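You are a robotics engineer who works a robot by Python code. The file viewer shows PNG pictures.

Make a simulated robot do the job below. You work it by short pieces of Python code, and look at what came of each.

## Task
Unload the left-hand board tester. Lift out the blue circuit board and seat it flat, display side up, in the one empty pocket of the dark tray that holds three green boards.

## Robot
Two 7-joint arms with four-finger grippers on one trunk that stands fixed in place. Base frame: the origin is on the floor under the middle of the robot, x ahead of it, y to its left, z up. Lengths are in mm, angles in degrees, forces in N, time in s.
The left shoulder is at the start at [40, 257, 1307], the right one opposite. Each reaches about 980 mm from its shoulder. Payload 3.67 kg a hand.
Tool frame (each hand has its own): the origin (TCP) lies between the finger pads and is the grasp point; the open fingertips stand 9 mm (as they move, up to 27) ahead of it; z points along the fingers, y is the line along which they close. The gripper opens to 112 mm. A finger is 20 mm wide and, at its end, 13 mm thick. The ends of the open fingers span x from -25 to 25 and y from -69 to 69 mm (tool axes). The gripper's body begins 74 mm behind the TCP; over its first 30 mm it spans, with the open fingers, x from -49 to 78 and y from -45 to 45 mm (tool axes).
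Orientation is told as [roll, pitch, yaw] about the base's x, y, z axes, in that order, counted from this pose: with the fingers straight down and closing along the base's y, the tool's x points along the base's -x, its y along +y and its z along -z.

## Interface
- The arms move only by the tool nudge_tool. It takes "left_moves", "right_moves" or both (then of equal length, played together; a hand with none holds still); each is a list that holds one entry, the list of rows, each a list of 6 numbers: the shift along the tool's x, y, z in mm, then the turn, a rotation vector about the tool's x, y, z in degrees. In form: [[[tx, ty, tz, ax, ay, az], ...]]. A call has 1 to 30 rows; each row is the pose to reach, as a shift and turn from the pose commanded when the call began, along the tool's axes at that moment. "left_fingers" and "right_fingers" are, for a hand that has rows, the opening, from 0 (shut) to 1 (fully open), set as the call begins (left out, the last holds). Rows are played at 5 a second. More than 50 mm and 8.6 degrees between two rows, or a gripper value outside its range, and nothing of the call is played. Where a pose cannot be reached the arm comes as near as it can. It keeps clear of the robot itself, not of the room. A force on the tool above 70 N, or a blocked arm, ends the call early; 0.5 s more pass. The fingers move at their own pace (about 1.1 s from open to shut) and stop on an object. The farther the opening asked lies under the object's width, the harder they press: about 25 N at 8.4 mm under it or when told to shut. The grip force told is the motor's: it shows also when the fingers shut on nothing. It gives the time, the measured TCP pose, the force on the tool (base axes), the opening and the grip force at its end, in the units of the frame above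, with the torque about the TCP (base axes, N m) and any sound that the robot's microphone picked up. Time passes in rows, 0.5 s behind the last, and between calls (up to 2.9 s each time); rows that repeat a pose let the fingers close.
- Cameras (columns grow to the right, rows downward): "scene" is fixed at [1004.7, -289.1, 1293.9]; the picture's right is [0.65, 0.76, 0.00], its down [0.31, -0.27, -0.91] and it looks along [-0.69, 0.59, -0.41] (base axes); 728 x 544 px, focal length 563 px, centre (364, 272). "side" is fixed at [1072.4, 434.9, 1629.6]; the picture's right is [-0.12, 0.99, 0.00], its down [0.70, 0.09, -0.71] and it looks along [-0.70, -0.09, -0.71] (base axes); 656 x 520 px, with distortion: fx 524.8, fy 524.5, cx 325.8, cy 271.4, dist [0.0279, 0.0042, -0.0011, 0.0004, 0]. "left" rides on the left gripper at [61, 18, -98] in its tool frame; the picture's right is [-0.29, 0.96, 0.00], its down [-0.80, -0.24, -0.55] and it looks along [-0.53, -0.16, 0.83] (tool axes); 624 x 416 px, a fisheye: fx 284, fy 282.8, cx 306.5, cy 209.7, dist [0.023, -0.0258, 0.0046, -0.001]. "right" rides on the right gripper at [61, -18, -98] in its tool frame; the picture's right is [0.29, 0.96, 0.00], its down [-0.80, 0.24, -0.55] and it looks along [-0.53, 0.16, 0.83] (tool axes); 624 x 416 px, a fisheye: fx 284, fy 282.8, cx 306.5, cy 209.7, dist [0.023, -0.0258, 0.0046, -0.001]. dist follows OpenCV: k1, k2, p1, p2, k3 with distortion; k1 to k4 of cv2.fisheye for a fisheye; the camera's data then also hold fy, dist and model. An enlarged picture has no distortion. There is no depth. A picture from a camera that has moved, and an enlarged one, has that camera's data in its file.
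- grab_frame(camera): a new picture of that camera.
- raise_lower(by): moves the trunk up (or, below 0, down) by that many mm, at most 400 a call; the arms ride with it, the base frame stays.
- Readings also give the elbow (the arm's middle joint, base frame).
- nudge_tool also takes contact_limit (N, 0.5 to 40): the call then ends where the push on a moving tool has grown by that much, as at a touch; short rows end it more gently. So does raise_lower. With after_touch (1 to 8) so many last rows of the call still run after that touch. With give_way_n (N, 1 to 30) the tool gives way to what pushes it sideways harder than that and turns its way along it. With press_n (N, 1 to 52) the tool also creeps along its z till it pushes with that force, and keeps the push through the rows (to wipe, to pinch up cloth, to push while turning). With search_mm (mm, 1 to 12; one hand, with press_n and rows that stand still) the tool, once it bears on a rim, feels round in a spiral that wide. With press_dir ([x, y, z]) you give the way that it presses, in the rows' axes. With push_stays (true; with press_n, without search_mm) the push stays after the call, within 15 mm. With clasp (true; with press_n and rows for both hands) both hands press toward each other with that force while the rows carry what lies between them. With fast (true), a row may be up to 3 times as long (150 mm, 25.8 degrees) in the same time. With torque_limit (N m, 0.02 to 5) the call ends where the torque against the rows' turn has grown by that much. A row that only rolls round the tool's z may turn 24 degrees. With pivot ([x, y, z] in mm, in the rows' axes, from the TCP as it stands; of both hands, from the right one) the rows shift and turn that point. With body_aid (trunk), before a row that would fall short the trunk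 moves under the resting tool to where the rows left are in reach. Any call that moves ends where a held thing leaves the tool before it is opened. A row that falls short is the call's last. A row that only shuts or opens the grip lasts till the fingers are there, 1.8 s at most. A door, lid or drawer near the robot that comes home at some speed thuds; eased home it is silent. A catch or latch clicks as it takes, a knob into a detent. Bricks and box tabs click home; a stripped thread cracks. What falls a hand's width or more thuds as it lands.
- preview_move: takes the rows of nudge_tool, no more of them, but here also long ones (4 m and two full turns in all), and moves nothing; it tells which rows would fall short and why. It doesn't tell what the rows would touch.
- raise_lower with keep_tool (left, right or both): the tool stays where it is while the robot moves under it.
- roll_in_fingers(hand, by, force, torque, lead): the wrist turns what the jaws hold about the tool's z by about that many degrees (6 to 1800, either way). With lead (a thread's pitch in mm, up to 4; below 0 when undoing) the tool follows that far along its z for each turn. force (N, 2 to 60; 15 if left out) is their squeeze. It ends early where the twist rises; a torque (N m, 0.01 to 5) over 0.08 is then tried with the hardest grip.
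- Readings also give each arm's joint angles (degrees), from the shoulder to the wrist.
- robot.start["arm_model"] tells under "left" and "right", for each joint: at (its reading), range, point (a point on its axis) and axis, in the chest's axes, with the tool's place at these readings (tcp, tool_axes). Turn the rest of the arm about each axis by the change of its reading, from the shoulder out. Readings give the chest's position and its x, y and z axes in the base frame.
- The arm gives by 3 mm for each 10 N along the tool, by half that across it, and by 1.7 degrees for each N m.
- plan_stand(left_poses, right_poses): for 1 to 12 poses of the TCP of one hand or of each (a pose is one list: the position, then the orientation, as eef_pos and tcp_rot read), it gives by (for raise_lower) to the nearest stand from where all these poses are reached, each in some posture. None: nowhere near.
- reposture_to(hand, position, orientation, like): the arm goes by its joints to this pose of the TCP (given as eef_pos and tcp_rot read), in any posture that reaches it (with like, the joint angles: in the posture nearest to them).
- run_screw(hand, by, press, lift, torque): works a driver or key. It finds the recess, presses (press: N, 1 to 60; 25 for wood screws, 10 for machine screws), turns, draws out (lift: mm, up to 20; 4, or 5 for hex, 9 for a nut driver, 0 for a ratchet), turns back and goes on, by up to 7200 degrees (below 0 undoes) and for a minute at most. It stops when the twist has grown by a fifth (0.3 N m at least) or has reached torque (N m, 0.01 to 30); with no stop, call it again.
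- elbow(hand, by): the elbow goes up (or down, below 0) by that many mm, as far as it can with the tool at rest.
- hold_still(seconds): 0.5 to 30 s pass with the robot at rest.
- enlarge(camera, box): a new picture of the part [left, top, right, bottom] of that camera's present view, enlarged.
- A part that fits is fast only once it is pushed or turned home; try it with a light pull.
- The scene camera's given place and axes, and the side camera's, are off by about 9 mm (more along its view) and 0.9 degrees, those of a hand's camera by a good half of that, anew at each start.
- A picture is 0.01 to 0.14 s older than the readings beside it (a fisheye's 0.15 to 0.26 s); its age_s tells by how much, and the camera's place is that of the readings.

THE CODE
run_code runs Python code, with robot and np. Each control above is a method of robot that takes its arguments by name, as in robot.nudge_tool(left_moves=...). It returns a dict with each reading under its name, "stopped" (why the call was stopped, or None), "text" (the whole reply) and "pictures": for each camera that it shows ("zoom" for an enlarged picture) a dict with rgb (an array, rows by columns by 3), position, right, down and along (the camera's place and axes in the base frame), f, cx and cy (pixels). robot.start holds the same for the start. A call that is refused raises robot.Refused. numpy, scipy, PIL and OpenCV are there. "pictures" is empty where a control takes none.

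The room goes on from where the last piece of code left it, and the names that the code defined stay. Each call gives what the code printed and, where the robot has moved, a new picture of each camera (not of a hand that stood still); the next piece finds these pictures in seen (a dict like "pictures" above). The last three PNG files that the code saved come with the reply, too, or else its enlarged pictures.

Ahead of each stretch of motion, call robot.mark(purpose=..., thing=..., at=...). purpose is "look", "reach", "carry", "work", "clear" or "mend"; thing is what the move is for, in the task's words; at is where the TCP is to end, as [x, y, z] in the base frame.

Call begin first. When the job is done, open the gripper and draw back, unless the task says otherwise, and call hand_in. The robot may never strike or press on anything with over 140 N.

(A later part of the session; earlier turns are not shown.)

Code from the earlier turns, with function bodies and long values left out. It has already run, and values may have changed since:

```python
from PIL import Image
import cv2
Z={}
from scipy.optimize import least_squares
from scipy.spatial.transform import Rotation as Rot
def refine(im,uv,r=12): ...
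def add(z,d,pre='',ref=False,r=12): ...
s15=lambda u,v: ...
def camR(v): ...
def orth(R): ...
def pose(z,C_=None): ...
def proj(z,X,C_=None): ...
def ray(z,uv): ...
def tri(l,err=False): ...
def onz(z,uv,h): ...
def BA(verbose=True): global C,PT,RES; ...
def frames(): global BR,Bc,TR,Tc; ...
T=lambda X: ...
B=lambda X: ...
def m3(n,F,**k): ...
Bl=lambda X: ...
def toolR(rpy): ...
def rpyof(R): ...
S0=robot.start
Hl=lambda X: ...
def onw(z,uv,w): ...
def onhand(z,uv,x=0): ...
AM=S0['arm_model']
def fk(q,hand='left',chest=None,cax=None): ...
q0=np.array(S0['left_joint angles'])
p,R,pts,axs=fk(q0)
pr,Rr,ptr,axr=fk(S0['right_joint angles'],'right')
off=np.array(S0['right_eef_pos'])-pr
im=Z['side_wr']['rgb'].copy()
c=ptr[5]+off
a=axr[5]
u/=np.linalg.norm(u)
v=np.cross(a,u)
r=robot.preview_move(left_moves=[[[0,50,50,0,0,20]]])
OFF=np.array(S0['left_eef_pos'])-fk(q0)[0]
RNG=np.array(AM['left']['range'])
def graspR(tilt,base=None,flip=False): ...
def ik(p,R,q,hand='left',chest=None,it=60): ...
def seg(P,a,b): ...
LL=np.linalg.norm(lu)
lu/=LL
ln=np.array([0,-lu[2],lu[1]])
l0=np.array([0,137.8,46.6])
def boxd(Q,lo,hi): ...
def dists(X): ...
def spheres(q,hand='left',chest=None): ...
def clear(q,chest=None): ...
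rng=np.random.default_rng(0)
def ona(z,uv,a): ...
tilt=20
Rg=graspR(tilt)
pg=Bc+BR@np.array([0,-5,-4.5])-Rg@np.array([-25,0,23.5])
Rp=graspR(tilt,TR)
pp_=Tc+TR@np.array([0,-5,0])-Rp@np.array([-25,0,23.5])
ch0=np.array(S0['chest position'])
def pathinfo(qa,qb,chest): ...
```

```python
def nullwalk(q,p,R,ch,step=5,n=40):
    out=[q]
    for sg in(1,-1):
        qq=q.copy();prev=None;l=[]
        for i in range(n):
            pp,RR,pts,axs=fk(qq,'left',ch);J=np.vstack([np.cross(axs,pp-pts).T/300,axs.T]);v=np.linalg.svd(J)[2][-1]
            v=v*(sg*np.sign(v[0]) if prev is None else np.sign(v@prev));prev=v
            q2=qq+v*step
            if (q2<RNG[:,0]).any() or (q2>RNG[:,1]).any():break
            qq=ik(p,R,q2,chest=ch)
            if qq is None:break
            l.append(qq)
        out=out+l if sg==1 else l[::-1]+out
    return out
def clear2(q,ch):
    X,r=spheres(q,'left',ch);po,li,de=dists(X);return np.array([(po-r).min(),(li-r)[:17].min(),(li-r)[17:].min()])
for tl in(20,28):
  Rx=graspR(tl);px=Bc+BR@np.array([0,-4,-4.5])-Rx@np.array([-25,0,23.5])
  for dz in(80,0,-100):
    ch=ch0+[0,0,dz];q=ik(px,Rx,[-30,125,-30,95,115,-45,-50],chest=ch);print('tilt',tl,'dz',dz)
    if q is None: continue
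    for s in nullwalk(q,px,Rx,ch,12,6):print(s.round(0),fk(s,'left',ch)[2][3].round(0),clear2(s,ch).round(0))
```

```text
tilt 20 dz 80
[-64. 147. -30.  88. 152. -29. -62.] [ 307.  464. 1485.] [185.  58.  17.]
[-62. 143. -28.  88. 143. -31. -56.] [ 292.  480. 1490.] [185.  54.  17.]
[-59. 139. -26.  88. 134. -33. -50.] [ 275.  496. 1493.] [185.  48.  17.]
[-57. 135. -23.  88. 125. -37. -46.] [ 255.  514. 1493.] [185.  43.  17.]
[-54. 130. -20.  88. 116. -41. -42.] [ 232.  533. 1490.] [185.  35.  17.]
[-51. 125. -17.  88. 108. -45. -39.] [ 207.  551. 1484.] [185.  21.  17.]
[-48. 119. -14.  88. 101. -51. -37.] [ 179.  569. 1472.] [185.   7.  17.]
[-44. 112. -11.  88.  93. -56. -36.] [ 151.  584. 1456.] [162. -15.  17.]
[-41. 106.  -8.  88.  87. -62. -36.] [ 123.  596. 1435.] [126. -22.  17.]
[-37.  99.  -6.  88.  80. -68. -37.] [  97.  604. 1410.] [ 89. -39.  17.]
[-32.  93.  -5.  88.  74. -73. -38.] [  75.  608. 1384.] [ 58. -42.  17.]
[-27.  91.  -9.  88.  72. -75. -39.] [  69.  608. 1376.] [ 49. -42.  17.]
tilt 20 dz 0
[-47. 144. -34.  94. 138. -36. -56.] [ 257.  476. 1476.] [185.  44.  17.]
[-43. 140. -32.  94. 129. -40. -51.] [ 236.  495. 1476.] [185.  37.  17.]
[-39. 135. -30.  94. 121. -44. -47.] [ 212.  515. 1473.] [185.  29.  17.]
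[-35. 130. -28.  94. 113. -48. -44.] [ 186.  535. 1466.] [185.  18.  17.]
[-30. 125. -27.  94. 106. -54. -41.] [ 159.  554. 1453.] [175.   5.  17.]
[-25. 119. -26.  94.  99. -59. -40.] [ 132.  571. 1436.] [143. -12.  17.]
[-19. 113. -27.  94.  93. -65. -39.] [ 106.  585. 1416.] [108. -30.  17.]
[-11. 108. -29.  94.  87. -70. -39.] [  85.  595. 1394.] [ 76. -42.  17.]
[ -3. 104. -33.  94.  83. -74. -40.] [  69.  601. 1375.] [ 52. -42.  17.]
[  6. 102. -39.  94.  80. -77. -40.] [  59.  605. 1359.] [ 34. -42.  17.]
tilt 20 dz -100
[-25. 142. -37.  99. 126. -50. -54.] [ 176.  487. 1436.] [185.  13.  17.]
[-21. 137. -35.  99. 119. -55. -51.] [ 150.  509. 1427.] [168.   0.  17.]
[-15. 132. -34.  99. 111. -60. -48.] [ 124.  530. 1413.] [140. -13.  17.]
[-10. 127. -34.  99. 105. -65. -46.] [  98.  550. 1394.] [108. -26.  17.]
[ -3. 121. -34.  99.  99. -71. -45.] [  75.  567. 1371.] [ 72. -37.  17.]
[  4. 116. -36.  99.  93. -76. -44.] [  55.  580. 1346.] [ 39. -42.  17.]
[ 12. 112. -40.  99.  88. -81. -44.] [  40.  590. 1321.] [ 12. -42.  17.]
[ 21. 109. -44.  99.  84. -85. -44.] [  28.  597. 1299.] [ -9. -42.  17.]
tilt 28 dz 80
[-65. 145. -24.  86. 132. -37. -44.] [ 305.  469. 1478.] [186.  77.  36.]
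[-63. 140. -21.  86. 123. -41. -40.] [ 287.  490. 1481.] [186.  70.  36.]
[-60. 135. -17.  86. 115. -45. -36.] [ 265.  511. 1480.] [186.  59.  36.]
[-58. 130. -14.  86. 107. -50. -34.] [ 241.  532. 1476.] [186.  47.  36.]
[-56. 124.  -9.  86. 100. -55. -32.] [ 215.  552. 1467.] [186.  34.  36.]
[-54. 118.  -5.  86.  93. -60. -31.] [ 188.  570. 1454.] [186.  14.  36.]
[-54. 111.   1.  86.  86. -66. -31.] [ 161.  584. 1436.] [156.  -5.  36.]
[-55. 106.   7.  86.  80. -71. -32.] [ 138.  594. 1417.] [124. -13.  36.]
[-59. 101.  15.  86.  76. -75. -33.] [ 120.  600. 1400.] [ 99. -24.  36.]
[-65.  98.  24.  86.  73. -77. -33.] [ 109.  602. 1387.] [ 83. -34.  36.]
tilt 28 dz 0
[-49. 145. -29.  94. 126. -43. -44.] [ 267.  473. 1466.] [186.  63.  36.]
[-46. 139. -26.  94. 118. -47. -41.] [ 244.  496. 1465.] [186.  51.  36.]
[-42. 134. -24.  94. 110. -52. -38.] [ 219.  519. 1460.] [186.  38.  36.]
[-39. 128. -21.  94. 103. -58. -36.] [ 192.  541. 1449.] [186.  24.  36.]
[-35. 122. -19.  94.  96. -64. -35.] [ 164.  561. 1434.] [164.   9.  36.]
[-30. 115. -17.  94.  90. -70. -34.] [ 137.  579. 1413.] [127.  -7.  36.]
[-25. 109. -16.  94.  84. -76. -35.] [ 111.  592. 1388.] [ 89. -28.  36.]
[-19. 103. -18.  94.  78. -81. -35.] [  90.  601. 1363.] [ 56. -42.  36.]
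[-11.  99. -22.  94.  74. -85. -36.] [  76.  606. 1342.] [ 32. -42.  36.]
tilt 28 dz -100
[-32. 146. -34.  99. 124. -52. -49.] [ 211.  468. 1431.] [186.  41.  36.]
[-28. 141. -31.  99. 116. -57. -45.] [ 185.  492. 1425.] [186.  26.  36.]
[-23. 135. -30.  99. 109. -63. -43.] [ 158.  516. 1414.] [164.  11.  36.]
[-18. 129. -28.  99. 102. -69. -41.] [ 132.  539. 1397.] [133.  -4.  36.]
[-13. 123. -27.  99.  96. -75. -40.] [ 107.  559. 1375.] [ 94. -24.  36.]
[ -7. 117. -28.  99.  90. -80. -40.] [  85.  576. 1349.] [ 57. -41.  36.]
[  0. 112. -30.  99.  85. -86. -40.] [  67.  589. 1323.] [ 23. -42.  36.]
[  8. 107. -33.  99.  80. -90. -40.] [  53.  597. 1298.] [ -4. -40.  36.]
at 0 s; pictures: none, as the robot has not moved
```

```python
from scipy.spatial.transform import Slerp
def spheres(q,hand='left',chest=None):
    p,R,pts,axs=fk(q,hand,chest);pts=pts+OFF/2;p=p+OFF
    X=[pts[1]+(pts[3]-pts[1])*t for t in np.linspace(0,1,8)];r=[58]*8
    X+=[pts[3]+(pts[4]-pts[3])*t for t in(.5,1)];r+=[50,48]
    X+=[pts[4]+(pts[5]-pts[4])*t for t in np.linspace(.15,.85,6)];r+=[42]*6
    X+=[p+R@np.array(v,float) for v in[(0,0,-221.5),(0,0,-165),(0,0,-105),(61,18,-105),(0,60,-35),(0,-60,-35),(0,60,0),(0,-60,0)]];r+=[51,42,58,24,30,30,28,28]
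    return np.array(X),np.array(r)
def sim(q,poses,ch,n=12,show=True):
    p,R=fk(q,'left',ch)[:2];p=p+OFF
    for p2,R2 in poses:
        sl=Slerp([0,1],Rot.from_matrix([R,R2]));cl=[]
        for t in np.linspace(0,1,n+1)[1:]:
            q2=ik(p+(p2-p)*t,sl(t).as_matrix(),q,chest=ch,it=200)
            if q2 is None: print('fail',t,q.round(0));return q
            q=q2;cl.append(clear2(q,ch))
        if show:print(p2.round(0),q.round(0),fk(q,'left',ch)[2][3].round(0),np.min(cl,0).round(0))
        p,R=p2,R2
    return q
ch=ch0+[0,0,60]
pre=Bc+TR@np.array([0,-190,300])
def cost(qb):
    pa=fk(q0,'left',ch)[0];pb,Rb,ptb,_=fk(qb,'left',ch);r=[];P=[]
    for t in np.linspace(0,1,13)[1:]:
        q=q0+(qb-q0)*t;c=clear(q,ch);P.append(fk(q,'left',ch)[0]);r+=[max(0,50-c[0])*2,max(0,60-c[1])*2]
    P=np.array(P);r+=list(np.maximum(seg(P,pa,pb)-160,0)*3);r+=list(np.maximum(min(pa[2],pb[2])-P[:,2]-20,0)*3)
    r+=list((pb-pre)*.15);r+=list(np.degrees(Rot.from_matrix(Rb@Rg.T).as_rotvec())*.5)
    r+=[max(0,60-qb[2])*3,max(0,-103-qb[5])*3,max(0,-14-qb[1])*3]
    return np.array(r)
s=least_squares(cost,[59,-12,58,94,-86,-100,-119.],bounds=(RNG[:,0]+5,RNG[:,1]-5),diff_step=1e-3)
qb=s.x;pb,Rb,ptb,_=fk(qb,'left',ch);print(qb,pb,rpyof(Rb),ptb[3],pathinfo(q0,qb,ch))
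for t in np.linspace(0,1,11):
    q=q0+(qb-q0)*t;p,R,pts,_=fk(q,'left',ch);print(p.round(0),R[:,2],pts[5].round(0),pts[3].round(0),clear(q,ch).round(0))
for dz in(-60,-100):
    c2=ch0+[0,0,dz];print(dz,clear(qb,c2))
    sim(qb,[(pg+BR@[0,-110,60],Rg),(pg+BR@[0,-10,18],Rg),(pg,Rg),(pg+BR@[0,-150,70],Rg),(np.array([540,400,980.]),Rp),(np.array([600,250,950.]),Rp),(pp_+[0,0,40],Rp),(pp_,Rp)],c2)
```

```text
[  34.49  -18.     52.88  139.     31.26 -105.72  -97.54] [ 492.51  436.5  1306.29] [ 73.4  -39.7  -89.87] [ 248.75  172.5  1095.58] (array([ 36.,  26., 168.]), 162, 0, array([ 500.,  335., 1427.]))
[ 394.  444. 1279.] [ 0.  0. -1.] [ 393.  444. 1501.] [  30.  602. 1438.] [ 75.  48. 328.]
[ 431.  401. 1296.] [ 0.18 -0.05 -0.98] [ 392.  413. 1513.] [  68.  608. 1380.] [ 51.  31. 356.]
[ 461.  365. 1324.] [ 0.36 -0.14 -0.92] [ 382.  395. 1528.] [ 106.  600. 1322.] [ 39.  28. 314.]
[ 481.  340. 1359.] [ 0.52 -0.23 -0.82] [ 366.  391. 1541.] [ 142.  579. 1267.] [ 36.  27. 263.]
[ 494.  329. 1396.] [ 0.66 -0.31 -0.68] [ 348.  399. 1547.] [ 176.  545. 1216.] [ 37.  28. 220.]
[ 500.  335. 1427.] [ 0.77 -0.36 -0.53] [ 329.  416. 1543.] [ 205.  500. 1172.] [ 45.  52. 188.]
[ 501.  355. 1445.] [ 0.85 -0.37 -0.37] [ 313.  437. 1527.] [ 228.  445. 1136.] [ 60.  95. 170.]
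[ 501.  383. 1443.] [ 0.91 -0.34 -0.25] [ 301.  459. 1498.] [ 245.  382. 1109.] [ 88. 130. 170.]
[ 500.  412. 1419.] [ 0.94 -0.28 -0.18] [ 292.  475. 1458.] [ 254.  314. 1093.] [129. 151. 191.]
[ 498.  433. 1372.] [ 0.96 -0.22 -0.17] [ 285.  482. 1409.] [ 256.  243. 1088.] [186. 135. 235.]
[ 493.  437. 1306.] [ 0.96 -0.18 -0.22] [ 280.  476. 1355.] [ 249.  173. 1096.] [219. 119. 272.]
-60 [142.95  70.62 190.2 ]
[410. 649. 991.] [   5.   78.   -3.   98.   60. -115.  -41.] [  77.  600. 1173.] [-76. -14.  92.]
[335. 723. 962.] [ -28.   68.   33.   98.   49. -113.  -55.] [   7.  588. 1131.] [-76. -25.  22.]
[327. 731. 946.] [ -30.   66.   34.   98.   47. -111.  -56.] [   0.  585. 1124.] [-49. -13.  18.]
[439. 620. 996.] [  31.   78.  -31.   96.   64. -115.  -37.] [ 109.  597. 1185.] [-76. -24.  28.]
[540. 400. 980.] [  63.   57.  -62.   94.   71. -115.  -13.] [ 237.  535. 1161.] [-36. -19. 158.]
[600. 250. 950.] [  67.   35.  -68.   80.   69. -115.   -5.] [ 326.  431. 1139.] [ 56.  31. 339.]
[650.  91. 889.] [  70.    7.  -73.   49.   64. -107.   -5.] [ 373.  267. 1133.] [130. 157. 487.]
[650.  91. 849.] [  68.    5.  -74.   44.   62. -103.   -7.] [ 369.  255. 1121.] [216. 279. 636.]
-100 [116.81  76.89 164.04]
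[410. 649. 991.] [  10.   84.   -8.   98.   67. -115.  -40.] [  78.  606. 1172.] [-77. -19.  94.]
[335. 723. 962.] [ 12. 112. -37.  99.  89. -84. -44.] [  40.  590. 1323.] [-63. -42.  22.]
[327. 731. 946.] [ 12. 112. -39.  99.  88. -81. -44.] [  40.  590. 1321.] [ 12. -42.  18.]
fail 0.8333333333333333 [  10.   83.   -8.   98.   66. -115.  -40.]
at 0 s; pictures: none, as the robot has not moved
```

```python
ch=ch0+[0,0,70]
pre=pg+BR@[0,-120,70]
qg=ik(pre,Rg,[60,-10,80,90,-85,-75,-125],chest=ch)
for s in nullwalk(qg,pre,Rg,ch,15,4):print(s.round(0),fk(s,'left',ch)[2][3].round(0),clear(s,ch).round(0))
qb=ik(pre,Rg,[48,-8,75,90,-72,-85,-125],chest=ch);print('qb',qb,pre)
def cost(qm):
    r=[]
    for qa,qc in((q0,qm),(qm,qb)):
        pa=fk(qa,'left',ch)[0];pb=fk(qc,'left',ch)[0];P=[pa]
        for t in np.linspace(0,1,9)[1:]:
            q=qa+(qc-qa)*t;c=clear(q,ch);P.append(fk(q,'left',ch)[0]);r+=[max(0,55-c[0])*2,max(0,60-c[1])*2,max(0,60-c[2])*2]
        P=np.array(P);r+=list(np.maximum(seg(P,pa,pb)-110,0)*2);r+=list(np.maximum(min(pa[2],pb[2])-P[:,2]-10,0)*3)
        r+=list(np.diff(P,axis=0).ravel()*.25);r+=list((qc-qa)*.1)
    return np.array(r)
s=least_squares(cost,[60,45,-10,110,20,-105,-40.],bounds=(RNG[:,0]+8,RNG[:,1]-8),diff_step=1e-3)
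qm=s.x;pm,Rm,ptm,_=fk(qm,'left',ch);print(qm,pm,rpyof(Rm),pathinfo(q0,qm,ch),pathinfo(qm,qb,ch))
for qa,qc in((q0,qm),(qm,qb)):
  for t in np.linspace(0,1,7):
    q=qa+(qc-qa)*t;p,R,pts,_=fk(q,'left',ch);print(p.round(0),R[:,2],pts[5].round(0),pts[3].round(0),clear(q,ch).round(0))
q=sim(qb,[(pg+BR@[0,-10,18],Rg),(pg,Rg),(pg+BR@[0,-150,70],Rg),(np.array([540,400,1020.]),Rp),(np.array([600,250,1030.]),Rp),(pp_+[0,0,190],Rp)],ch)
sim(q,[(pp_,Rp)],ch-[0,0,160])
```

```text
[  33.   -3.   50.   91.  -56. -103. -107.] [ 247.  263. 1091.] [155. 113.  43.]
[  39.   -8.   57.   91.  -64.  -98. -111.] [ 273.  237. 1113.] [161. 113.  43.]
[  46.  -11.   65.   91.  -72.  -91. -113.] [ 299.  216. 1141.] [161. 113.  43.]
[  53.  -14.   73.   91.  -79.  -85. -115.] [ 322.  201. 1173.] [161. 113.  43.]
[  60.  -16.   81.   91.  -86.  -78. -116.] [ 343.  192. 1209.] [161. 113.  43.]
[  68.  -16.   90.   91.  -93.  -72. -116.] [ 360.  189. 1246.] [161. 113.  43.]
[  75.  -16.   98.   91. -101.  -65. -115.] [ 373.  191. 1285.] [161. 113.  43.]
[  83.  -14.  106.   91. -109.  -59. -113.] [ 383.  199. 1323.] [161. 113.  43.]
[  89.  -12.  114.   91. -117.  -53. -110.] [ 389.  212. 1360.] [161. 113.  43.]
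qb [  50.71  -13.4    70.45   91.44  -76.98  -86.57 -114.45] [417.52 641.11 999.59]
[  96.56    8.38   39.88  102.89  -25.08 -107.    -43.44] [ 448.28  656.27 1681.39] [-12.88 -76.38  36.37] (array([ 58.,  12., 320.]), 114, 0, array([ 478.,  553., 1669.])) (array([161.,  90.,  43.]), 116, 0, array([ 541.,  681., 1335.]))
[ 394.  444. 1289.] [ 0.  0. -1.] [ 393.  444. 1511.] [  30.  602. 1448.] [ 82.  54. 338.]
[ 480.  460. 1408.] [ 0.5   0.09 -0.86] [ 370.  440. 1599.] [  80.  607. 1380.] [ 58.  26. 370.]
[ 506.  494. 1553.] [ 0.83  0.17 -0.54] [ 323.  457. 1672.] [ 150.  589. 1336.] [ 82.  15. 328.]
[ 478.  553. 1669.] [ 0.94  0.28 -0.21] [ 270.  491. 1716.] [ 228.  549. 1321.] [141.  25. 322.]
[ 436.  619. 1720.] [ 0.92  0.4  -0.05] [ 233.  531. 1731.] [ 301.  490. 1339.] [213. 100. 351.]
[ 422.  664. 1713.] [ 0.89  0.45 -0.08] [ 225.  564. 1731.] [ 354.  415. 1382.] [277. 190. 407.]
[ 448.  656. 1681.] [ 0.9   0.38 -0.23] [ 250.  572. 1732.] [ 378.  328. 1441.] [315. 240. 473.]
[ 448.  656. 1681.] [ 0.9   0.38 -0.23] [ 250.  572. 1732.] [ 378.  328. 1441.] [315. 240. 473.]
[ 502.  673. 1576.] [ 0.8   0.4  -0.45] [ 325.  585. 1676.] [ 388.  309. 1393.] [314. 189. 441.]
[ 534.  681. 1458.] [ 0.65  0.39 -0.65] [ 391.  594. 1603.] [ 389.  288. 1344.] [310. 148. 403.]
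[ 541.  681. 1335.] [ 0.44  0.38 -0.81] [ 443.  597. 1515.] [ 382.  268. 1295.] [306. 134. 363.]
[ 521.  673. 1214.] [ 0.19  0.36 -0.91] [ 478.  593. 1416.] [ 367.  247. 1248.] [299. 101. 240.]
[ 477.  658. 1101.] [-0.07  0.34 -0.94] [ 493.  583. 1309.] [ 345.  226. 1204.] [252.  90. 132.]
[ 412.  638. 1002.] [-0.33  0.32 -0.89] [ 485.  567. 1199.] [ 316.  205. 1164.] [161. 113.  43.]
[335. 723. 962.] [  47.   -4.   77.   90.  -69.  -81. -123.] [ 300.  261. 1139.] [152.  63.  22.]
[327. 731. 946.] [  45.   -3.   79.   89.  -68.  -80. -123.] [ 295.  269. 1134.] [153.  59.  18.]
[439. 620. 996.] [  51.  -15.   70.   90.  -78.  -87. -111.] [ 317.  193. 1168.] [152.  69.  28.]
[ 540.  400. 1020.] [  37.  -23.   36.   91.  -61. -110.  -87.] [ 260.  137. 1129.] [169. 209. 157.]
fail 0.5 [  36.  -23.   28.   87.  -57. -115.  -78.]
fail 0.08333333333333333 [  36.  -23.   28.   87.  -57. -115.  -78.]
at 0 s; pictures: none, as the robot has not moved
```

```python
def dists(X):
    P=Bl(X)
    post=np.minimum(seg(P,(-269,-70,-120),(-269,-70,54)),seg(P,(-269,-70,54),(-269,490,715)))-27
    Q=np.c_[P[:,0],(P-l0)@lu,(P-l0)@ln]
    lid=np.min([boxd(Q,(-140,0,-90),(268,LL,0)),boxd(Q,(-98,55,0),(215,290,25)),boxd(Q,(-150,290,0),(-112,315,42)),boxd(Q,(-35,145,0),(160,217,28)),seg(P,(-145,-15,307),(-145,135,450))-15,seg(P,(-145,125,450),(270,125,450))-25],0)
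    deck=boxd(B(X),(-170,-200,-200),(290,200,25))
    return post,lid,deck
def cost(qm):
    r=[]
    for qa,qc in((q0,qm),(qm,qb)):
        pa=fk(qa,'left',ch)[0];pb=fk(qc,'left',ch)[0];P=[pa]
        for t in np.linspace(0,1,9)[1:]:
            q=qa+(qc-qa)*t;c=clear(q,ch);f=fk(q,'left',ch);P.append(f[0]);r+=[max(0,50-c[0])*3,max(0,45-c[1])*3,max(0,30-c[2])*2,max(0,f[2][5][2]-1520)]
        P=np.array(P);r+=list(np.maximum(seg(P,pa,pb)-110,0)*2);r+=list(np.maximum(min(pa[2],pb[2])-P[:,2]-10,0)*3)
        r+=list(np.diff(P,axis=0).ravel()*.5);r+=list((qc-qa)*.1)
    return np.array(r)
s=least_squares(cost,[45,35,-10,100,10,-100,-40.],bounds=(RNG[:,0]+8,RNG[:,1]-8),diff_step=1e-3)
qm=s.x;pm,Rm,ptm,_=fk(qm,'left',ch);print(qm,pm,rpyof(Rm),pathinfo(q0,qm,ch),pathinfo(qm,qb,ch))
for qa,qc in((q0,qm),(qm,qb)):
  for t in np.linspace(0,1,7):
    q=qa+(qc-qa)*t;p,R,pts,_=fk(q,'left',ch);print(p.round(0),R[:,2],pts[5].round(0),pts[3].round(0),clear(q,ch).round(0))
for dz in(70,0,-60):
  c2=ch0+[0,0,dz];print(dz)
  q=sim(ik(pre,Rg,qb,chest=c2),[(pg,Rg),(pg+BR@[0,-150,60],Rg),(np.array([580,500,970.]),Rp),(np.array([640,330,950.]),Rp),(pp_+[0,0,110],Rp)],c2)
  sim(q,[(pp_,Rp)],c2-[0,0,90])
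```

```text
[  31.38    9.85   14.81  105.59  -33.77 -107.    -43.32] [ 569.71  551.41 1210.97] [41.36 -8.34 -9.52] (array([ 38.,  18., 174.]), 112, 0, array([ 586.,  509., 1321.])) (array([126.,  83.,  43.]), 81, 0, array([ 487.,  663., 1151.]))
[ 394.  444. 1289.] [ 0.  0. -1.] [ 393.  444. 1511.] [  30.  602. 1448.] [ 75.  86. 338.]
[ 475.  462. 1295.] [ 0.27  0.12 -0.96] [ 416.  436. 1507.] [  80.  607. 1371.] [ 48.  36. 356.]
[ 543.  482. 1311.] [ 0.48  0.22 -0.85] [ 436.  433. 1499.] [ 127.  589. 1296.] [ 38.  21. 290.]
[ 586.  509. 1321.] [ 0.59  0.34 -0.73] [ 456.  434. 1484.] [ 170.  548. 1227.] [ 39.  19. 230.]
[ 604.  538. 1310.] [ 0.57  0.47 -0.67] [ 477.  434. 1459.] [ 206.  487. 1168.] [ 50.  61. 188.]
[ 597.  557. 1270.] [ 0.44  0.58 -0.68] [ 499.  429. 1422.] [ 231.  411. 1124.] [ 77. 141. 174.]
[ 570.  551. 1211.] [ 0.22  0.63 -0.74] [ 522.  411. 1375.] [ 245.  325. 1098.] [126. 217. 192.]
[ 570.  551. 1211.] [ 0.22  0.63 -0.74] [ 522.  411. 1375.] [ 245.  325. 1098.] [126. 217. 192.]
[ 546.  601. 1207.] [ 0.14  0.63 -0.76] [ 515.  461. 1375.] [ 261.  306. 1107.] [149. 179. 203.]
[ 517.  640. 1186.] [ 0.05  0.61 -0.79] [ 506.  505. 1361.] [ 275.  287. 1116.] [174. 132. 202.]
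[ 487.  663. 1151.] [-0.05  0.56 -0.83] [ 497.  539. 1334.] [ 288.  268. 1127.] [199. 103. 167.]
[ 458.  671. 1106.] [-0.14  0.49 -0.86] [ 490.  562. 1296.] [ 299.  247. 1138.] [224.  88. 126.]
[ 433.  662. 1055.] [-0.24  0.41 -0.88] [ 486.  572. 1250.] [ 308.  226. 1151.] [203.  86.  84.]
[ 412.  638. 1002.] [-0.33  0.32 -0.89] [ 485.  567. 1199.] [ 316.  205. 1164.] [162. 113.  43.]
70
[327. 731. 946.] [  45.   -3.   79.   89.  -68.  -80. -123.] [ 294.  269. 1133.] [152.  59.  18.]
[438. 621. 986.] [  51.  -15.   70.   89.  -78.  -86. -110.] [ 314.  194. 1165.] [152.  69.  28.]
[580. 500. 970.] [ 58. -19.  68.  71. -78. -89. -91.] [ 335.  172. 1204.] [176. 208. 158.]
fail 0.41666666666666663 [ 58. -23.  67.  69. -79. -89. -85.]
[650.  91. 849.] [  50.  -23.   12.   38.  -35. -105.  -35.] [ 310.  125. 1102.] [265. 332. 416.]
0
[327. 731. 946.] [  50.   -3.   76.   94.  -72.  -85. -128.] [ 313.  269. 1085.] [149.  59.  18.]
[438. 621. 986.] [  55.  -15.   67.   94.  -81.  -91. -115.] [ 329.  193. 1116.] [152.  69.  28.]
[580. 500. 970.] [ 61. -20.  65.  76. -80. -95. -95.] [ 343.  163. 1154.] [176. 208. 158.]
[640. 330. 950.] [  51.  -23.   40.   66.  -64. -106.  -72.] [ 313.  139. 1118.] [283. 329. 320.]
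fail 0.5833333333333333 [  47.  -23.   20.   62.  -48. -115.  -56.]
fail 0.08333333333333333 [  47.  -23.   20.   62.  -48. -115.  -56.]
-60
[327. 731. 946.] [  54.   -2.   73.   98.  -76.  -89. -132.] [ 329.  274. 1046.] [145.  59.  18.]
[438. 621. 986.] [  58.  -14.   63.   96.  -85.  -96. -119.] [ 342.  197. 1075.] [152.  69.  28.]
[580. 500. 970.] [  64.  -20.   62.   79.  -83. -100.  -98.] [ 352.  162. 1114.] [176. 208. 158.]
[640. 330. 950.] [  54.  -23.   38.   69.  -65. -112.  -75.] [ 322.  137. 1072.] [256. 327. 320.]
fail 0.16666666666666666 [  53.  -23.   34.   69.  -62. -114.  -73.]
fail 0.08333333333333333 [  53.  -23.   34.   69.  -62. -114.  -73.]
at 0 s; pictures: none, as the robot has not moved
```

```python
last=S0
def cur(hand='left'): return np.array(last[hand+'_eef_pos']),toolR(last[hand+'_tcp_rot'])
def torows(poses,hand='left',frm=None):
    p,R=cur(hand) if frm is None else frm
    return [[float(x) for x in np.r_[R.T@(p2-p),np.degrees(Rot.from_matrix(R.T@R2).as_rotvec())]] for p2,R2 in poses]
def line(p2,R2,n,hand='left',ease=True):
    p,R=cur(hand);sl=Slerp([0,1],Rot.from_matrix([R,R2]));t=np.linspace(0,1,n+1)[1:]
    if ease:t=.5*t+.5*(3*t**2-2*t**3)
    return [(p+(np.array(p2)-p)*x,sl(min(x,1)).as_matrix()) for x in t]
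def show(r,hand='left'):
    global last;last={**last,**r}
    print({k:v for k,v in r.items() if k not in('text','pictures') and not k.startswith('right' if hand=='left' else 'left')})
tgt=[450,-160,1164]
rows=torows(line(tgt,cur('right')[1],7,'right'),'right')
print(robot.preview_move(right_moves=[rows])['text'])
robot.mark(purpose='clear',thing='idle right hand, out of the way to the tray',at=tgt)
show(robot.nudge_tool(right_moves=[rows]),'right')
print(last['left_joint angles'],last['left_elbow'])
up=min(80,last['trunk travel left (down, up)'][1]-2)
robot.mark(purpose='reach',thing='blue circuit board',at=[float(x) for x in pre])
show(robot.raise_lower(by=up))
```

```text
every row is in reach
{'stopped': None, 't': 2.7, 'right_eef_pos': [446.7, -161.4, 1166.7], 'right_tcp_rot': [-0.1, 0.2, 0.0], 'right_wrist_force': [0.0, -0.8, -0.8], 'right_torque': [0.0, 0.03, 0.0], 'right_grip_width': 111.7, 'right_gripper_force': 0.0, 'right_joint angles': [86.0, 52.5, -73.4, 122.1, -84.9, 102.7, -110.2], 'right_elbow': [278.7, -519.2, 1299.7], "right joints allow a turn about the tool's z of": [280.0, -60.0], 'trunk travel left (down, up)': [-427.0, 86.0], 'chest position': [3.5, 1.6, 1306.0], 'chest axes': [[1.0, -0.0001, -0.0034], [0.0001, 1.0, -0.001], [0.0034, 0.001, 1.0]]}
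[32.4, 102.2, -17.3, 121.8, 107.1, -97.5, 27.9] [31.4, 602.2, 1377.1]
{'stopped': None, 't': 4.2, 'left_eef_pos': [400.3, 445.5, 1294.9], 'left_tcp_rot': [-0.1, 0.2, 0.1], 'left_wrist_force': [-0.2, -0.4, 0.9], 'left_torque': [-0.04, -0.01, 0.0], 'left_grip_width': 112.1, 'left_gripper_force': 0.1, 'left_joint angles': [32.2, 102.2, -17.4, 121.9, 107.0, -97.3, 27.9], 'left_elbow': [32.4, 601.6, 1459.9], 'trunk travel left (down, up)': [-507.0, 6.0], 'chest position': [4.5, 0.5, 1386.7], 'chest axes': [[1.0, 0.0, -0.0034], [0.0, 1.0, -0.0008], [0.0034, 0.0008, 1.0]]}
at 4 s; pictures: scene, right, left, side
```

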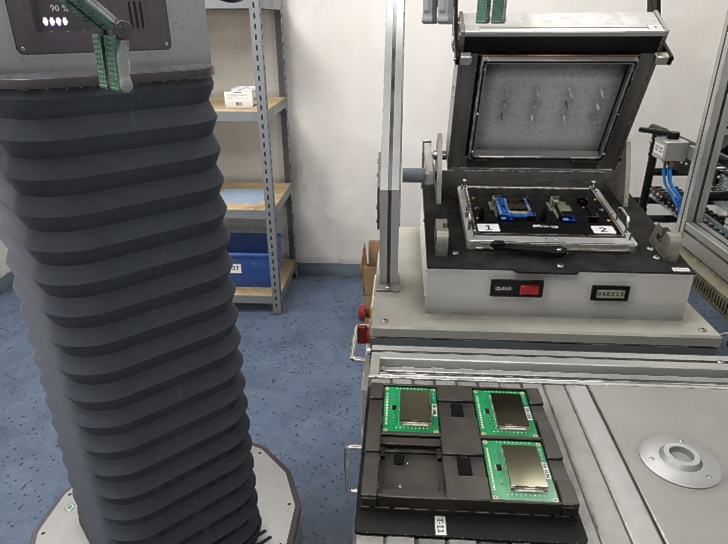

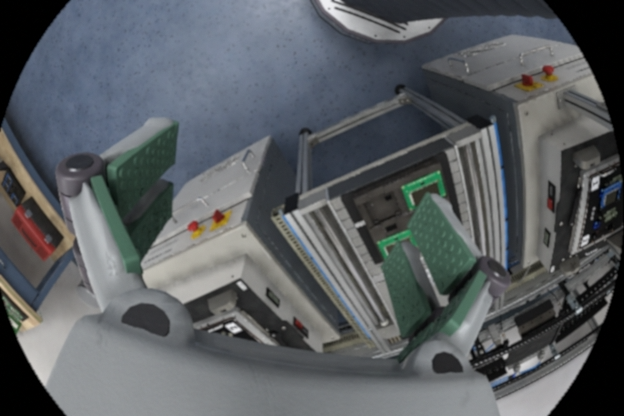

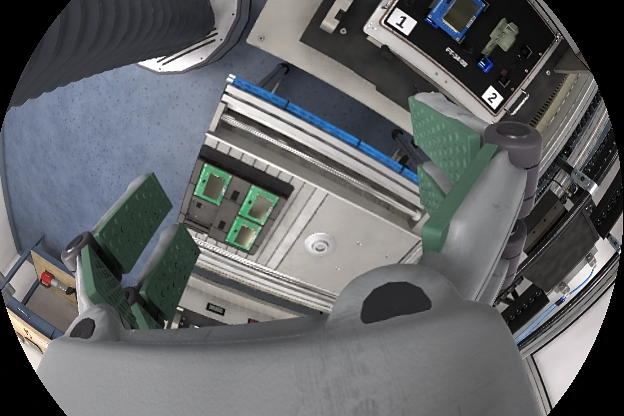

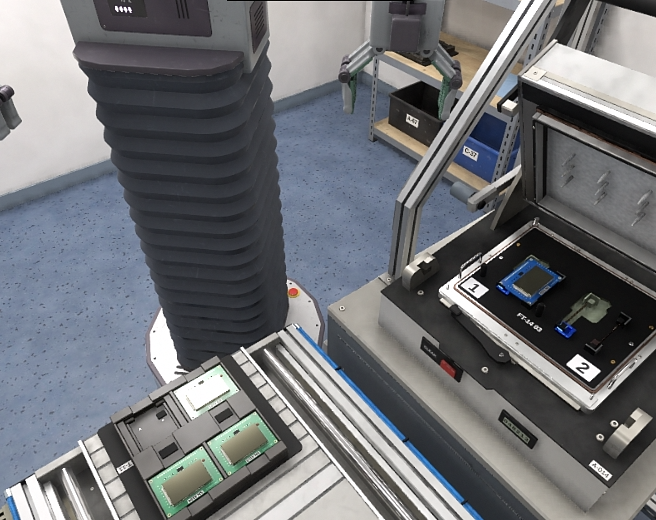

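```python
ch=np.array(last['chest position']);q0n=np.array(last['left_joint angles'])
qm=np.array([31,9,16,105,-34,-105,-46.])
pm,Rm,ptm,_=fk(qm,'left',ch);pm=pm+OFF*.7
print(pm,rpyof(Rm),pathinfo(q0n,qm,ch))
robot.mark(purpose='reach',thing='blue circuit board',at=[float(x) for x in pre])
r=robot.reposture_to(hand='left',position=[float(x) for x in pm],orientation=[float(x) for x in rpyof(Rm)],like=[float(x) for x in qm]);show(r)
qn=np.array(last['left_joint angles'])
if r['stopped'] is None and np.abs(qn-qm).max()<12:
    ch=np.array(last['chest position'])
    qb=ik(pre,Rg,[42,-9,61,90,-68,-94,-112],chest=ch);info=pathinfo(qn,qb,ch);print(qb,info)
    if info[0].min()>35 and info[1]<150:
        show(robot.reposture_to(hand='left',position=[float(x) for x in pre],orientation=[float(x) for x in rpyof(Rg)],like=[float(x) for x in qb]))
print(pre,rpyof(Rg))
```

```text
[ 576.69  556.34 1212.14] [ 41.66  -7.09 -11.56] (array([ 45.,  20., 183.]), 118, 0, array([ 591.,  508., 1332.]))
{'stopped': None, 't': 8.4, 'left_eef_pos': [577.8, 556.1, 1211.7], 'left_tcp_rot': [41.5, -7.2, -11.6], 'left_wrist_force': [0.6, 0.7, 0.1], 'left_torque': [-0.01, -0.01, 0.0], 'left_grip_width': 112.1, 'left_gripper_force': 0.1, 'left_joint angles': [37.3, 62.8, -26.9, 105.4, 27.6, -108.3, 4.0], 'left_elbow': [167.5, 563.7, 1266.3], 'trunk travel left (down, up)': [-507.0, 6.0], 'chest position': [5.9, 1.5, 1386.4], 'chest axes': [[1.0, 0.0, -0.0042], [0.0, 1.0, -0.0008], [0.0042, 0.0008, 1.0]]}
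[417.52 641.11 999.59] [ -0.13  27.53 -44.9 ]
at 8 s; pictures: scene, left, side
```

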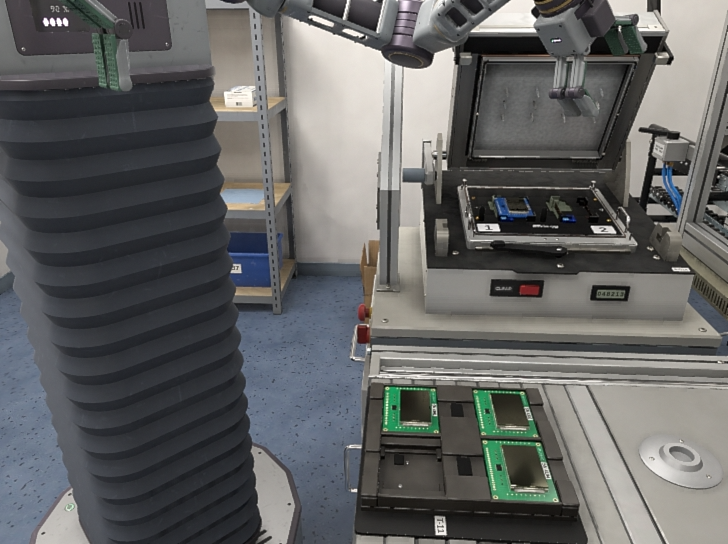

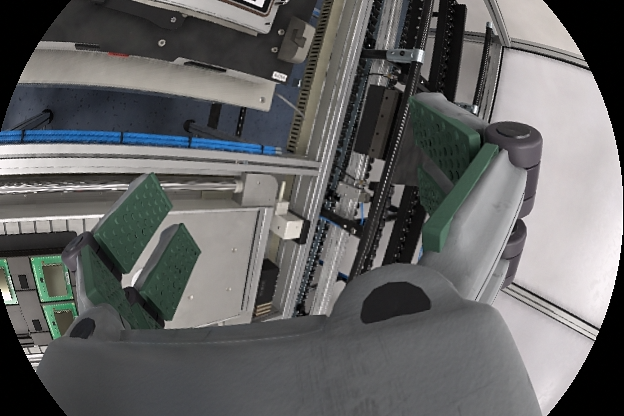

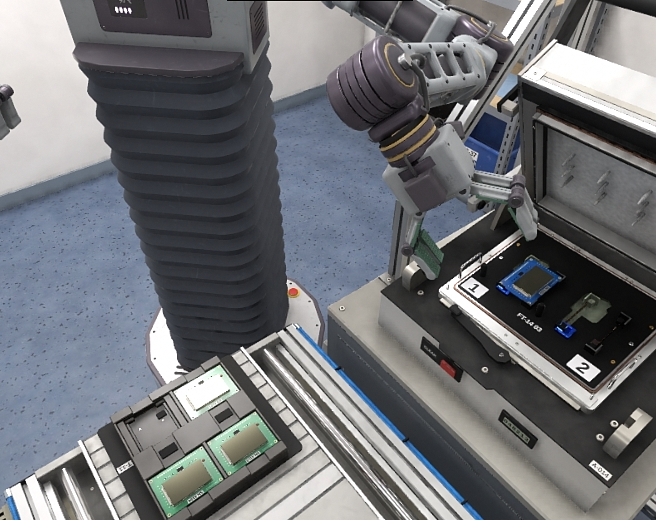

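```python
print(r['text'])
ch=np.array(last['chest position']);qn=np.array(last['left_joint angles'])
p,R=fk(qn,'left',ch)[:2];print(np.array(last['left_eef_pos'])-p);p=p+OFF
mid=RNG.mean(1);hr=(RNG[:,1]-RNG[:,0])/2
print('pinv direct',ik(p,R,q0n,chest=ch));sim(q0n,[(p,R)],ch)
for s in nullwalk(qn,p,R,ch,12,16):print(s.round(0),fk(s,'left',ch)[2][3].round(0),clear2(s,ch).round(0),round((((s-mid)/hr)**2).sum(),3),round(np.linalg.norm(s-q0n)),round(np.linalg.norm(s-qm)))
# right arm: plain least-change simulation of the nudge
q=np.array(S0['right_joint angles']);pa,Ra=fk(q,'right')[:2]
for t in np.linspace(0,1,20):q=ik(pa+OFF+t*np.array([-54.3,-224.1,0]),Ra,q,'right')
print(q,last['right_joint angles'])
Z['scene_e']=robot.enlarge(camera='scene',box=[300,0,520,130])['pictures']['zoom']
Z['side_e']=robot.enlarge(camera='side',box=[380,0,580,150])['pictures']['zoom']
```

```text
t: 8.4
left_eef_pos: [577.8, 556.1, 1211.7]
left_tcp_rot: [41.5, -7.2, -11.6]
left_wrist_force: [0.6, 0.7, 0.1]
left_torque: [-0.01, -0.01, 0.0]
left_grip_width: 112.1
left_gripper_force: 0.1
left_joint angles: [37.3, 62.8, -26.9, 105.4, 27.6, -108.3, 4.0]
left_elbow: [167.5, 563.7, 1266.3]
right_eef_pos: [448.1, -161.1, 1246.5]
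right_tcp_rot: [-0.1, 0.2, 0.0]
right_wrist_force: [0.3, 1.0, 1.1]
right_torque: [-0.01, 0.0, -0.02]
right_grip_width: 111.7
right_gripper_force: 0.1
right_joint angles: [86.8, 52.7, -74.1, 122.3, -84.6, 102.3, -110.1]
right_elbow: [280.2, -514.6, 1380.8]
trunk travel left (down, up): [-507.0, 6.0]
chest position: [5.9, 1.5, 1386.4]
chest axes: [[1.0, 0.0, -0.0042], [0.0, 1.0, -0.0008], [0.0042, 0.0008, 1.0]]
[ 4.52  2.62 -4.91]
pinv direct [  42.24   66.41  -34.08  105.4    31.92 -106.45    7.39]
[ 579.  556. 1214.] [  43.   67.  -35.  105.   32. -106.    8.] [ 166.  571. 1291.] [ 43.  12. 158.]
[ 47. -21.  40. 105. -63. -83. -66.] [ 302.  150. 1175.] [316. 306. 229.] 2.045 238 58
[ 42. -15.  34. 105. -58. -88. -63.] [ 292.  180. 1152.] [283. 297. 229.] 1.942 229 47
[ 39. -10.  29. 105. -52. -93. -59.] [ 281.  213. 1133.] [244. 283. 229.] 1.844 219 35
[ 36.  -3.  24. 105. -46. -98. -55.] [ 269.  248. 1119.] [204. 266. 229.] 1.752 209 23
[  33.    3.   20.  105.  -40. -102.  -51.] [ 257.  284. 1110.] [167. 244. 229.] 1.667 198 11
[  31.    9.   16.  105.  -34. -106.  -46.] [ 245.  321. 1107.] [134. 217. 229.] 1.59 188 1
[  29.   16.   12.  105.  -27. -109.  -40.] [ 233.  358. 1110.] [105. 189. 229.] 1.519 177 13
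[  28.   22.    8.  105.  -20. -111.  -35.] [ 222.  392. 1117.] [ 81. 162. 229.] 1.455 166 25
[  28.   29.    4.  105.  -13. -112.  -29.] [ 211.  425. 1129.] [ 63. 131. 229.] 1.397 155 37
[  27.   35.    0.  105.   -5. -113.  -23.] [ 202.  456. 1146.] [ 49. 100. 229.] 1.344 144 49
[  28.   41.   -4.  105.    2. -113.  -17.] [ 193.  484. 1165.] [ 42.  71. 229.] 1.297 132 60
[  28.   47.   -9.  105.    9. -113.  -11.] [ 185.  509. 1188.] [ 40.  45. 229.] 1.255 122 72
[  30.   53.  -14.  105.   16. -112.   -5.] [ 178.  530. 1214.] [ 43.  25. 229.] 1.219 111 84
[  33.   58.  -20.  105.   22. -110.   -0.] [ 173.  548. 1241.] [ 49.  16. 229.] 1.191 102 95
[  37.   63.  -27.  105.   28. -108.    4.] [ 169.  561. 1267.] [ 58.  13. 229.] 1.173 95 105
[  43.   67.  -35.  105.   32. -106.    8.] [ 166.  571. 1290.] [ 68.  12. 229.] 1.168 90 115
[  49.   70.  -43.  105.   36. -104.   10.] [ 164.  577. 1311.] [ 78.  14. 229.] 1.179 88 125
[  56.   72.  -51.  105.   39. -103.   13.] [ 163.  581. 1329.] [ 86.  18. 229.] 1.205 88 134
[  63.   73.  -60.  105.   41. -101.   15.] [ 162.  584. 1344.] [ 94.  22. 229.] 1.248 92 143
[  71.   74.  -69.  105.   44. -100.   16.] [ 162.  585. 1357.] [102.  27. 229.] 1.306 97 151
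[ 78.  75. -78. 105.  45. -98.  18.] [ 162.  586. 1369.] [109.  33. 229.] 1.381 103 160
[ 86.  75. -86. 105.  47. -97.  19.] [ 162.  587. 1381.] [116.  39. 229.] 1.471 111 170
[ 94.  75. -95. 105.  49. -96.  20.] [ 162.  587. 1393.] [124.  45. 229.] 1.575 120 179
[ 102.   75. -104.  105.   51.  -94.   21.] [ 163.  586. 1404.] [132.  49. 229.] 1.694 129 188
[ 109.   74. -113.  105.   53.  -93.   22.] [ 163.  585. 1417.] [140.  53. 229.] 1.826 138 198
[ 117.   73. -122.  105.   54.  -91.   24.] [ 164.  583. 1431.] [150.  60. 229.] 1.97 148 208
[ 124.   71. -130.  105.   57.  -89.   25.] [ 165.  580. 1446.] [162.  70. 229.] 2.123 158 218
[ 131.   69. -139.  105.   59.  -87.   27.] [ 167.  576. 1465.] [176.  84. 229.] 2.281 168 228
[  86.45   52.67  -74.14  122.03  -84.98  102.16 -110.48] [86.8, 52.7, -74.1, 122.3, -84.6, 102.3, -110.1]
at 8 s; pictures: 038_zoom.png, 039_zoom.png
```

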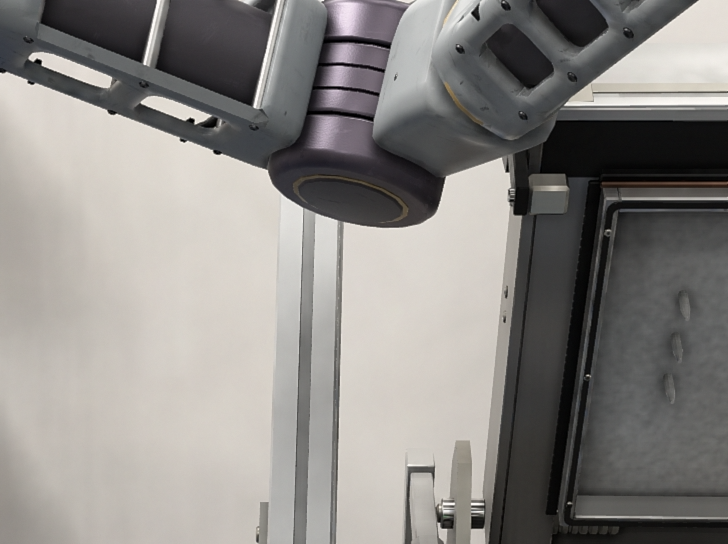

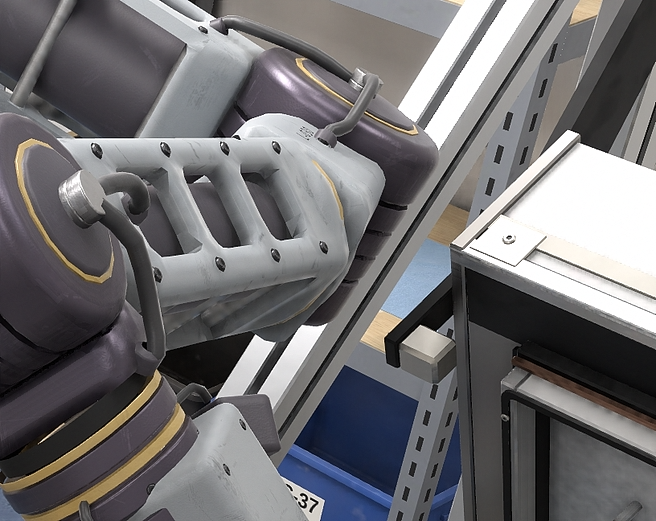

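```python
_,_,pts,axs=fk(qn,'left',ch);print(pts[3],axs[3],Z['scene_e']['f'])
def cyl(c,a,r,h,n=48):
    u=np.cross(a,[1,0,0]);u/=np.linalg.norm(u);v=np.cross(a,u)
    t=np.linspace(0,6.283,n)[:,None];return c+h*a+r*(np.cos(t)*u+np.sin(t)*v)
for z in('scene_e','side_e'):
    im=Z[z]['rgb'].copy()
    for h,rr in[(-60,54),(60,54),(0,54)]:
        cv2.polylines(im,[proj(z,cyl(pts[3],axs[3],rr,h)).round().astype(np.int32)],True,(255,0,0),1)
    cv2.polylines(im,[proj(z,pts[1:6]).round().astype(np.int32)],False,(0,255,0),1)
    Image.fromarray(im).save(z+'.png')
m3('latch arm tip',Bl,scene_e=(514,182),side_e=(385,334))
m3('latch arm tip low',Bl,scene_e=(514,214),side_e=(388,362))
m3('latch block',Bl,scene_e=(568,186),side_e=(437,357))
m3('lid corner',Bl,side_e=(451,247),scene_fl=(372,193))
print(Bl(ch+[35,254,1]),Bl(pts[3]))
```

```text
[ 168.79  561.26 1266.67] [ 0.12 -0.41 -0.91] 1863.9
latch arm tip [-146.48  -27.35  309.09] [ 247.45  603.37 1227.72] [1.16, 1.16]
latch arm tip low [-145.2   -20.24  291.74] [ 243.32  609.3  1210.37] [0.41, 0.41]
latch block [-115.81  -25.75  307.87] [ 267.97  626.23 1226.5 ] [0.07, 0.07]
lid corner [-136.31   -5.94  349.96] [ 239.46  625.69 1268.6 ] [0.63, 0.63]
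[-538.71 -126.54  468.77] [-231.83   -1.35  348.03]
at 8 s; pictures: scene_e.png, side_e.png
```

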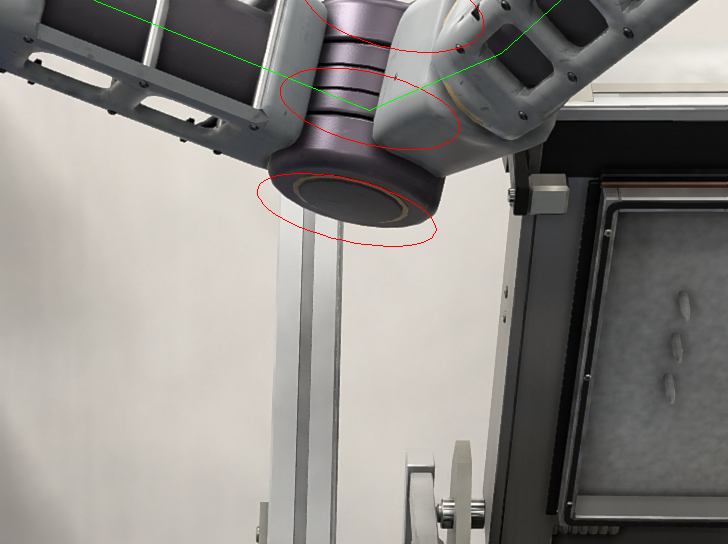

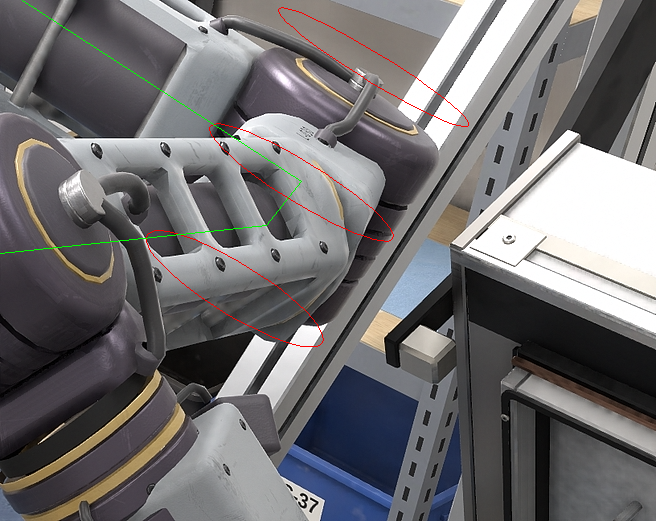

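```python
def armsurf(q,ch):
    _,_,pts,axs=fk(q,'left',ch);pts=pts+OFF*.6
    d=(pts[5]-pts[4]);d/=np.linalg.norm(d);f0=pts[4]+d*((pts[3]-pts[4])@d)
    drum=np.vstack([cyl(pts[3],axs[3],rr,h,24) for rr,h in[(54,0),(54,22),(54,-22),(54,44),(54,-44),(45,52),(45,-52),(20,53),(20,-53)]])
    fore=np.vstack([cyl(f0,d,46,h,24) for h in(70,90,110,130)]+[cyl((f0+pts[3])/2,d,50,35,24)]+[cyl(f0,d,42,h,24) for h in range(160,370,30)])
    return drum,fore,f0-pts[3]
def clear3(q,ch):
    a,b,_=armsurf(q,ch);return np.array([d.min() for d in dists(a)[:2]]+[d.min() for d in dists(b)[:2]]).round(0)
print(np.linalg.norm(armsurf(qn,ch)[2]))
p,R=fk(qn,'left',ch)[:2];p=p+OFF
for s in nullwalk(qn,p,R,ch,8,14)[:17]:print(s.round(0),fk(s,'left',ch)[2][3].round(0),clear3(s,ch))
for qs in([28,22,8,105,-20,-111,-35],[31,9,16,105,-34,-106,-46],[28,35,0,105,-5,-113,-23]):
    q=sim(np.array(qs,float),[(pre,Rg),(pg,Rg)],ch);print(clear3(q,ch))
for z in('scene_e','side_e'):
    im=Z[z]['rgb'].copy()
    for uv in proj(z,np.vstack(armsurf(qn,ch)[:2])):cv2.circle(im,tuple(int(x) for x in uv),1,(255,0,0),-1)
    Image.fromarray(im).save(z+'.png')
```

```text
32.28541083703817
[  32.    7.   17.  105.  -36. -104.  -47.] [ 249.  308. 1108.] [135. 244. 174. 229.]
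[  30.   11.   14.  105.  -32. -107.  -44.] [ 241.  333. 1108.] [114. 222. 159. 210.]
[  29.   16.   12.  105.  -27. -109.  -40.] [ 234.  357. 1110.] [ 94. 200. 146. 192.]
[  29.   20.    9.  105.  -22. -110.  -37.] [ 226.  380. 1114.] [ 77. 178. 136. 173.]
[  28.   24.    7.  105.  -18. -111.  -33.] [ 219.  403. 1121.] [ 64. 155. 129. 154.]
[  28.   28.    4.  105.  -13. -112.  -29.] [ 212.  425. 1129.] [ 53. 132. 125. 134.]
[  27.   33.    1.  105.   -8. -113.  -25.] [ 205.  445. 1139.] [ 46. 110. 123. 112.]
[  27.   37.   -1.  105.   -3. -113.  -21.] [ 199.  465. 1151.] [ 42.  87. 124.  92.]
[  28.   41.   -4.  105.    2. -113.  -17.] [ 193.  483. 1165.] [ 41.  66. 125.  71.]
[  28.   45.   -7.  105.    7. -113.  -13.] [ 188.  500. 1180.] [ 44.  47. 124.  52.]
[  29.   49.  -10.  105.   11. -113.   -9.] [ 183.  516. 1196.] [ 43.  29. 123.  35.]
[  30.   53.  -14.  105.   16. -112.   -6.] [ 178.  530. 1214.] [ 41.  20. 124.  21.]
[  32.   56.  -18.  105.   20. -111.   -2.] [ 175.  542. 1231.] [ 43.  16. 125.  13.]
[  34.   60.  -22.  105.   24. -110.    1.] [ 171.  553. 1249.] [ 46.  14. 128.  10.]
[  37.   63.  -27.  105.   28. -108.    4.] [ 169.  561. 1267.] [ 51.  14. 132.  12.]
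[  41.   65.  -32.  105.   31. -107.    7.] [ 167.  568. 1283.] [ 56.  16. 135.  16.]
[  45.   68.  -37.  105.   34. -106.    9.] [ 165.  573. 1298.] [ 62.  16. 140.  18.]
fail 0.3333333333333333 [  22.   24.   13.  105.  -13. -115.  -45.]
[ 44. 160.  93. 139.]
[ 418.  641. 1000.] [  18.   13.   33.   91.  -30. -115.  -92.] [ 172.  350. 1074.] [ 73. 144. 113.]
[327. 731. 946.] [   9.   17.   44.   88.  -23. -104.  -97.] [ 117.  378. 1065.] [ 5. 59. 18.]
[ 56. 230.   4.  74.]
fail 0.25 [  23.   36.    4.  105.    1. -115.  -29.]
[24. 95. 99. 87.]
at 8 s; pictures: scene_e.png, side_e.png
```

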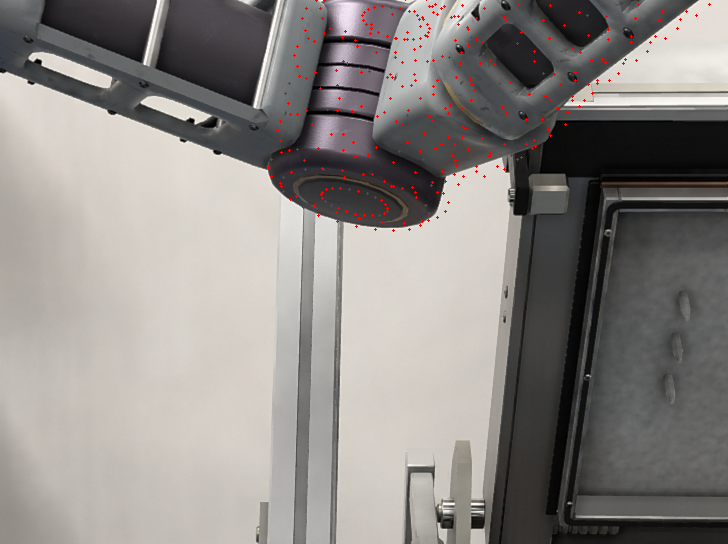

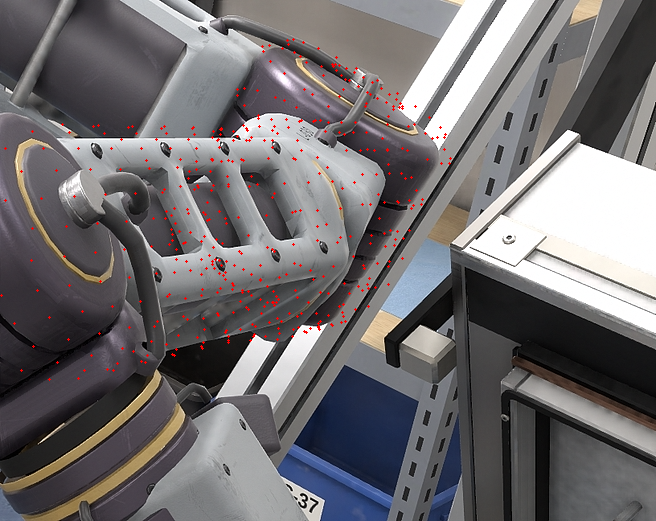

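```python
robot.mark(purpose='reach',thing='blue circuit board',at=[float(x) for x in pre])
r=robot.elbow(hand='left',by=-165);show(r)
qn=np.array(last['left_joint angles']);ch=np.array(last['chest position']);print(clear3(qn,ch))
```

```text
{'stopped': None, 't': 10.9, 'left_eef_pos': [576.4, 554.2, 1213.3], 'left_tcp_rot': [41.5, -7.2, -11.6], 'left_wrist_force': [0.1, 0.0, -0.2], 'left_torque': [-0.06, -0.01, 0.04], 'left_grip_width': 112.1, 'left_gripper_force': 0.1, 'left_joint angles': [28.4, 20.3, 9.1, 105.6, -21.8, -110.3, -36.5], 'left_elbow': [222.6, 379.5, 1114.7], 'trunk travel left (down, up)': [-507.0, 6.0], 'chest position': [5.0, -0.3, 1385.3], 'chest axes': [[1.0, 0.0001, -0.0046], [-0.0001, 1.0, 0.0001], [0.0046, -0.0001, 1.0]]}
[ 76. 178. 134. 173.]
at 11 s; pictures: scene, side
```

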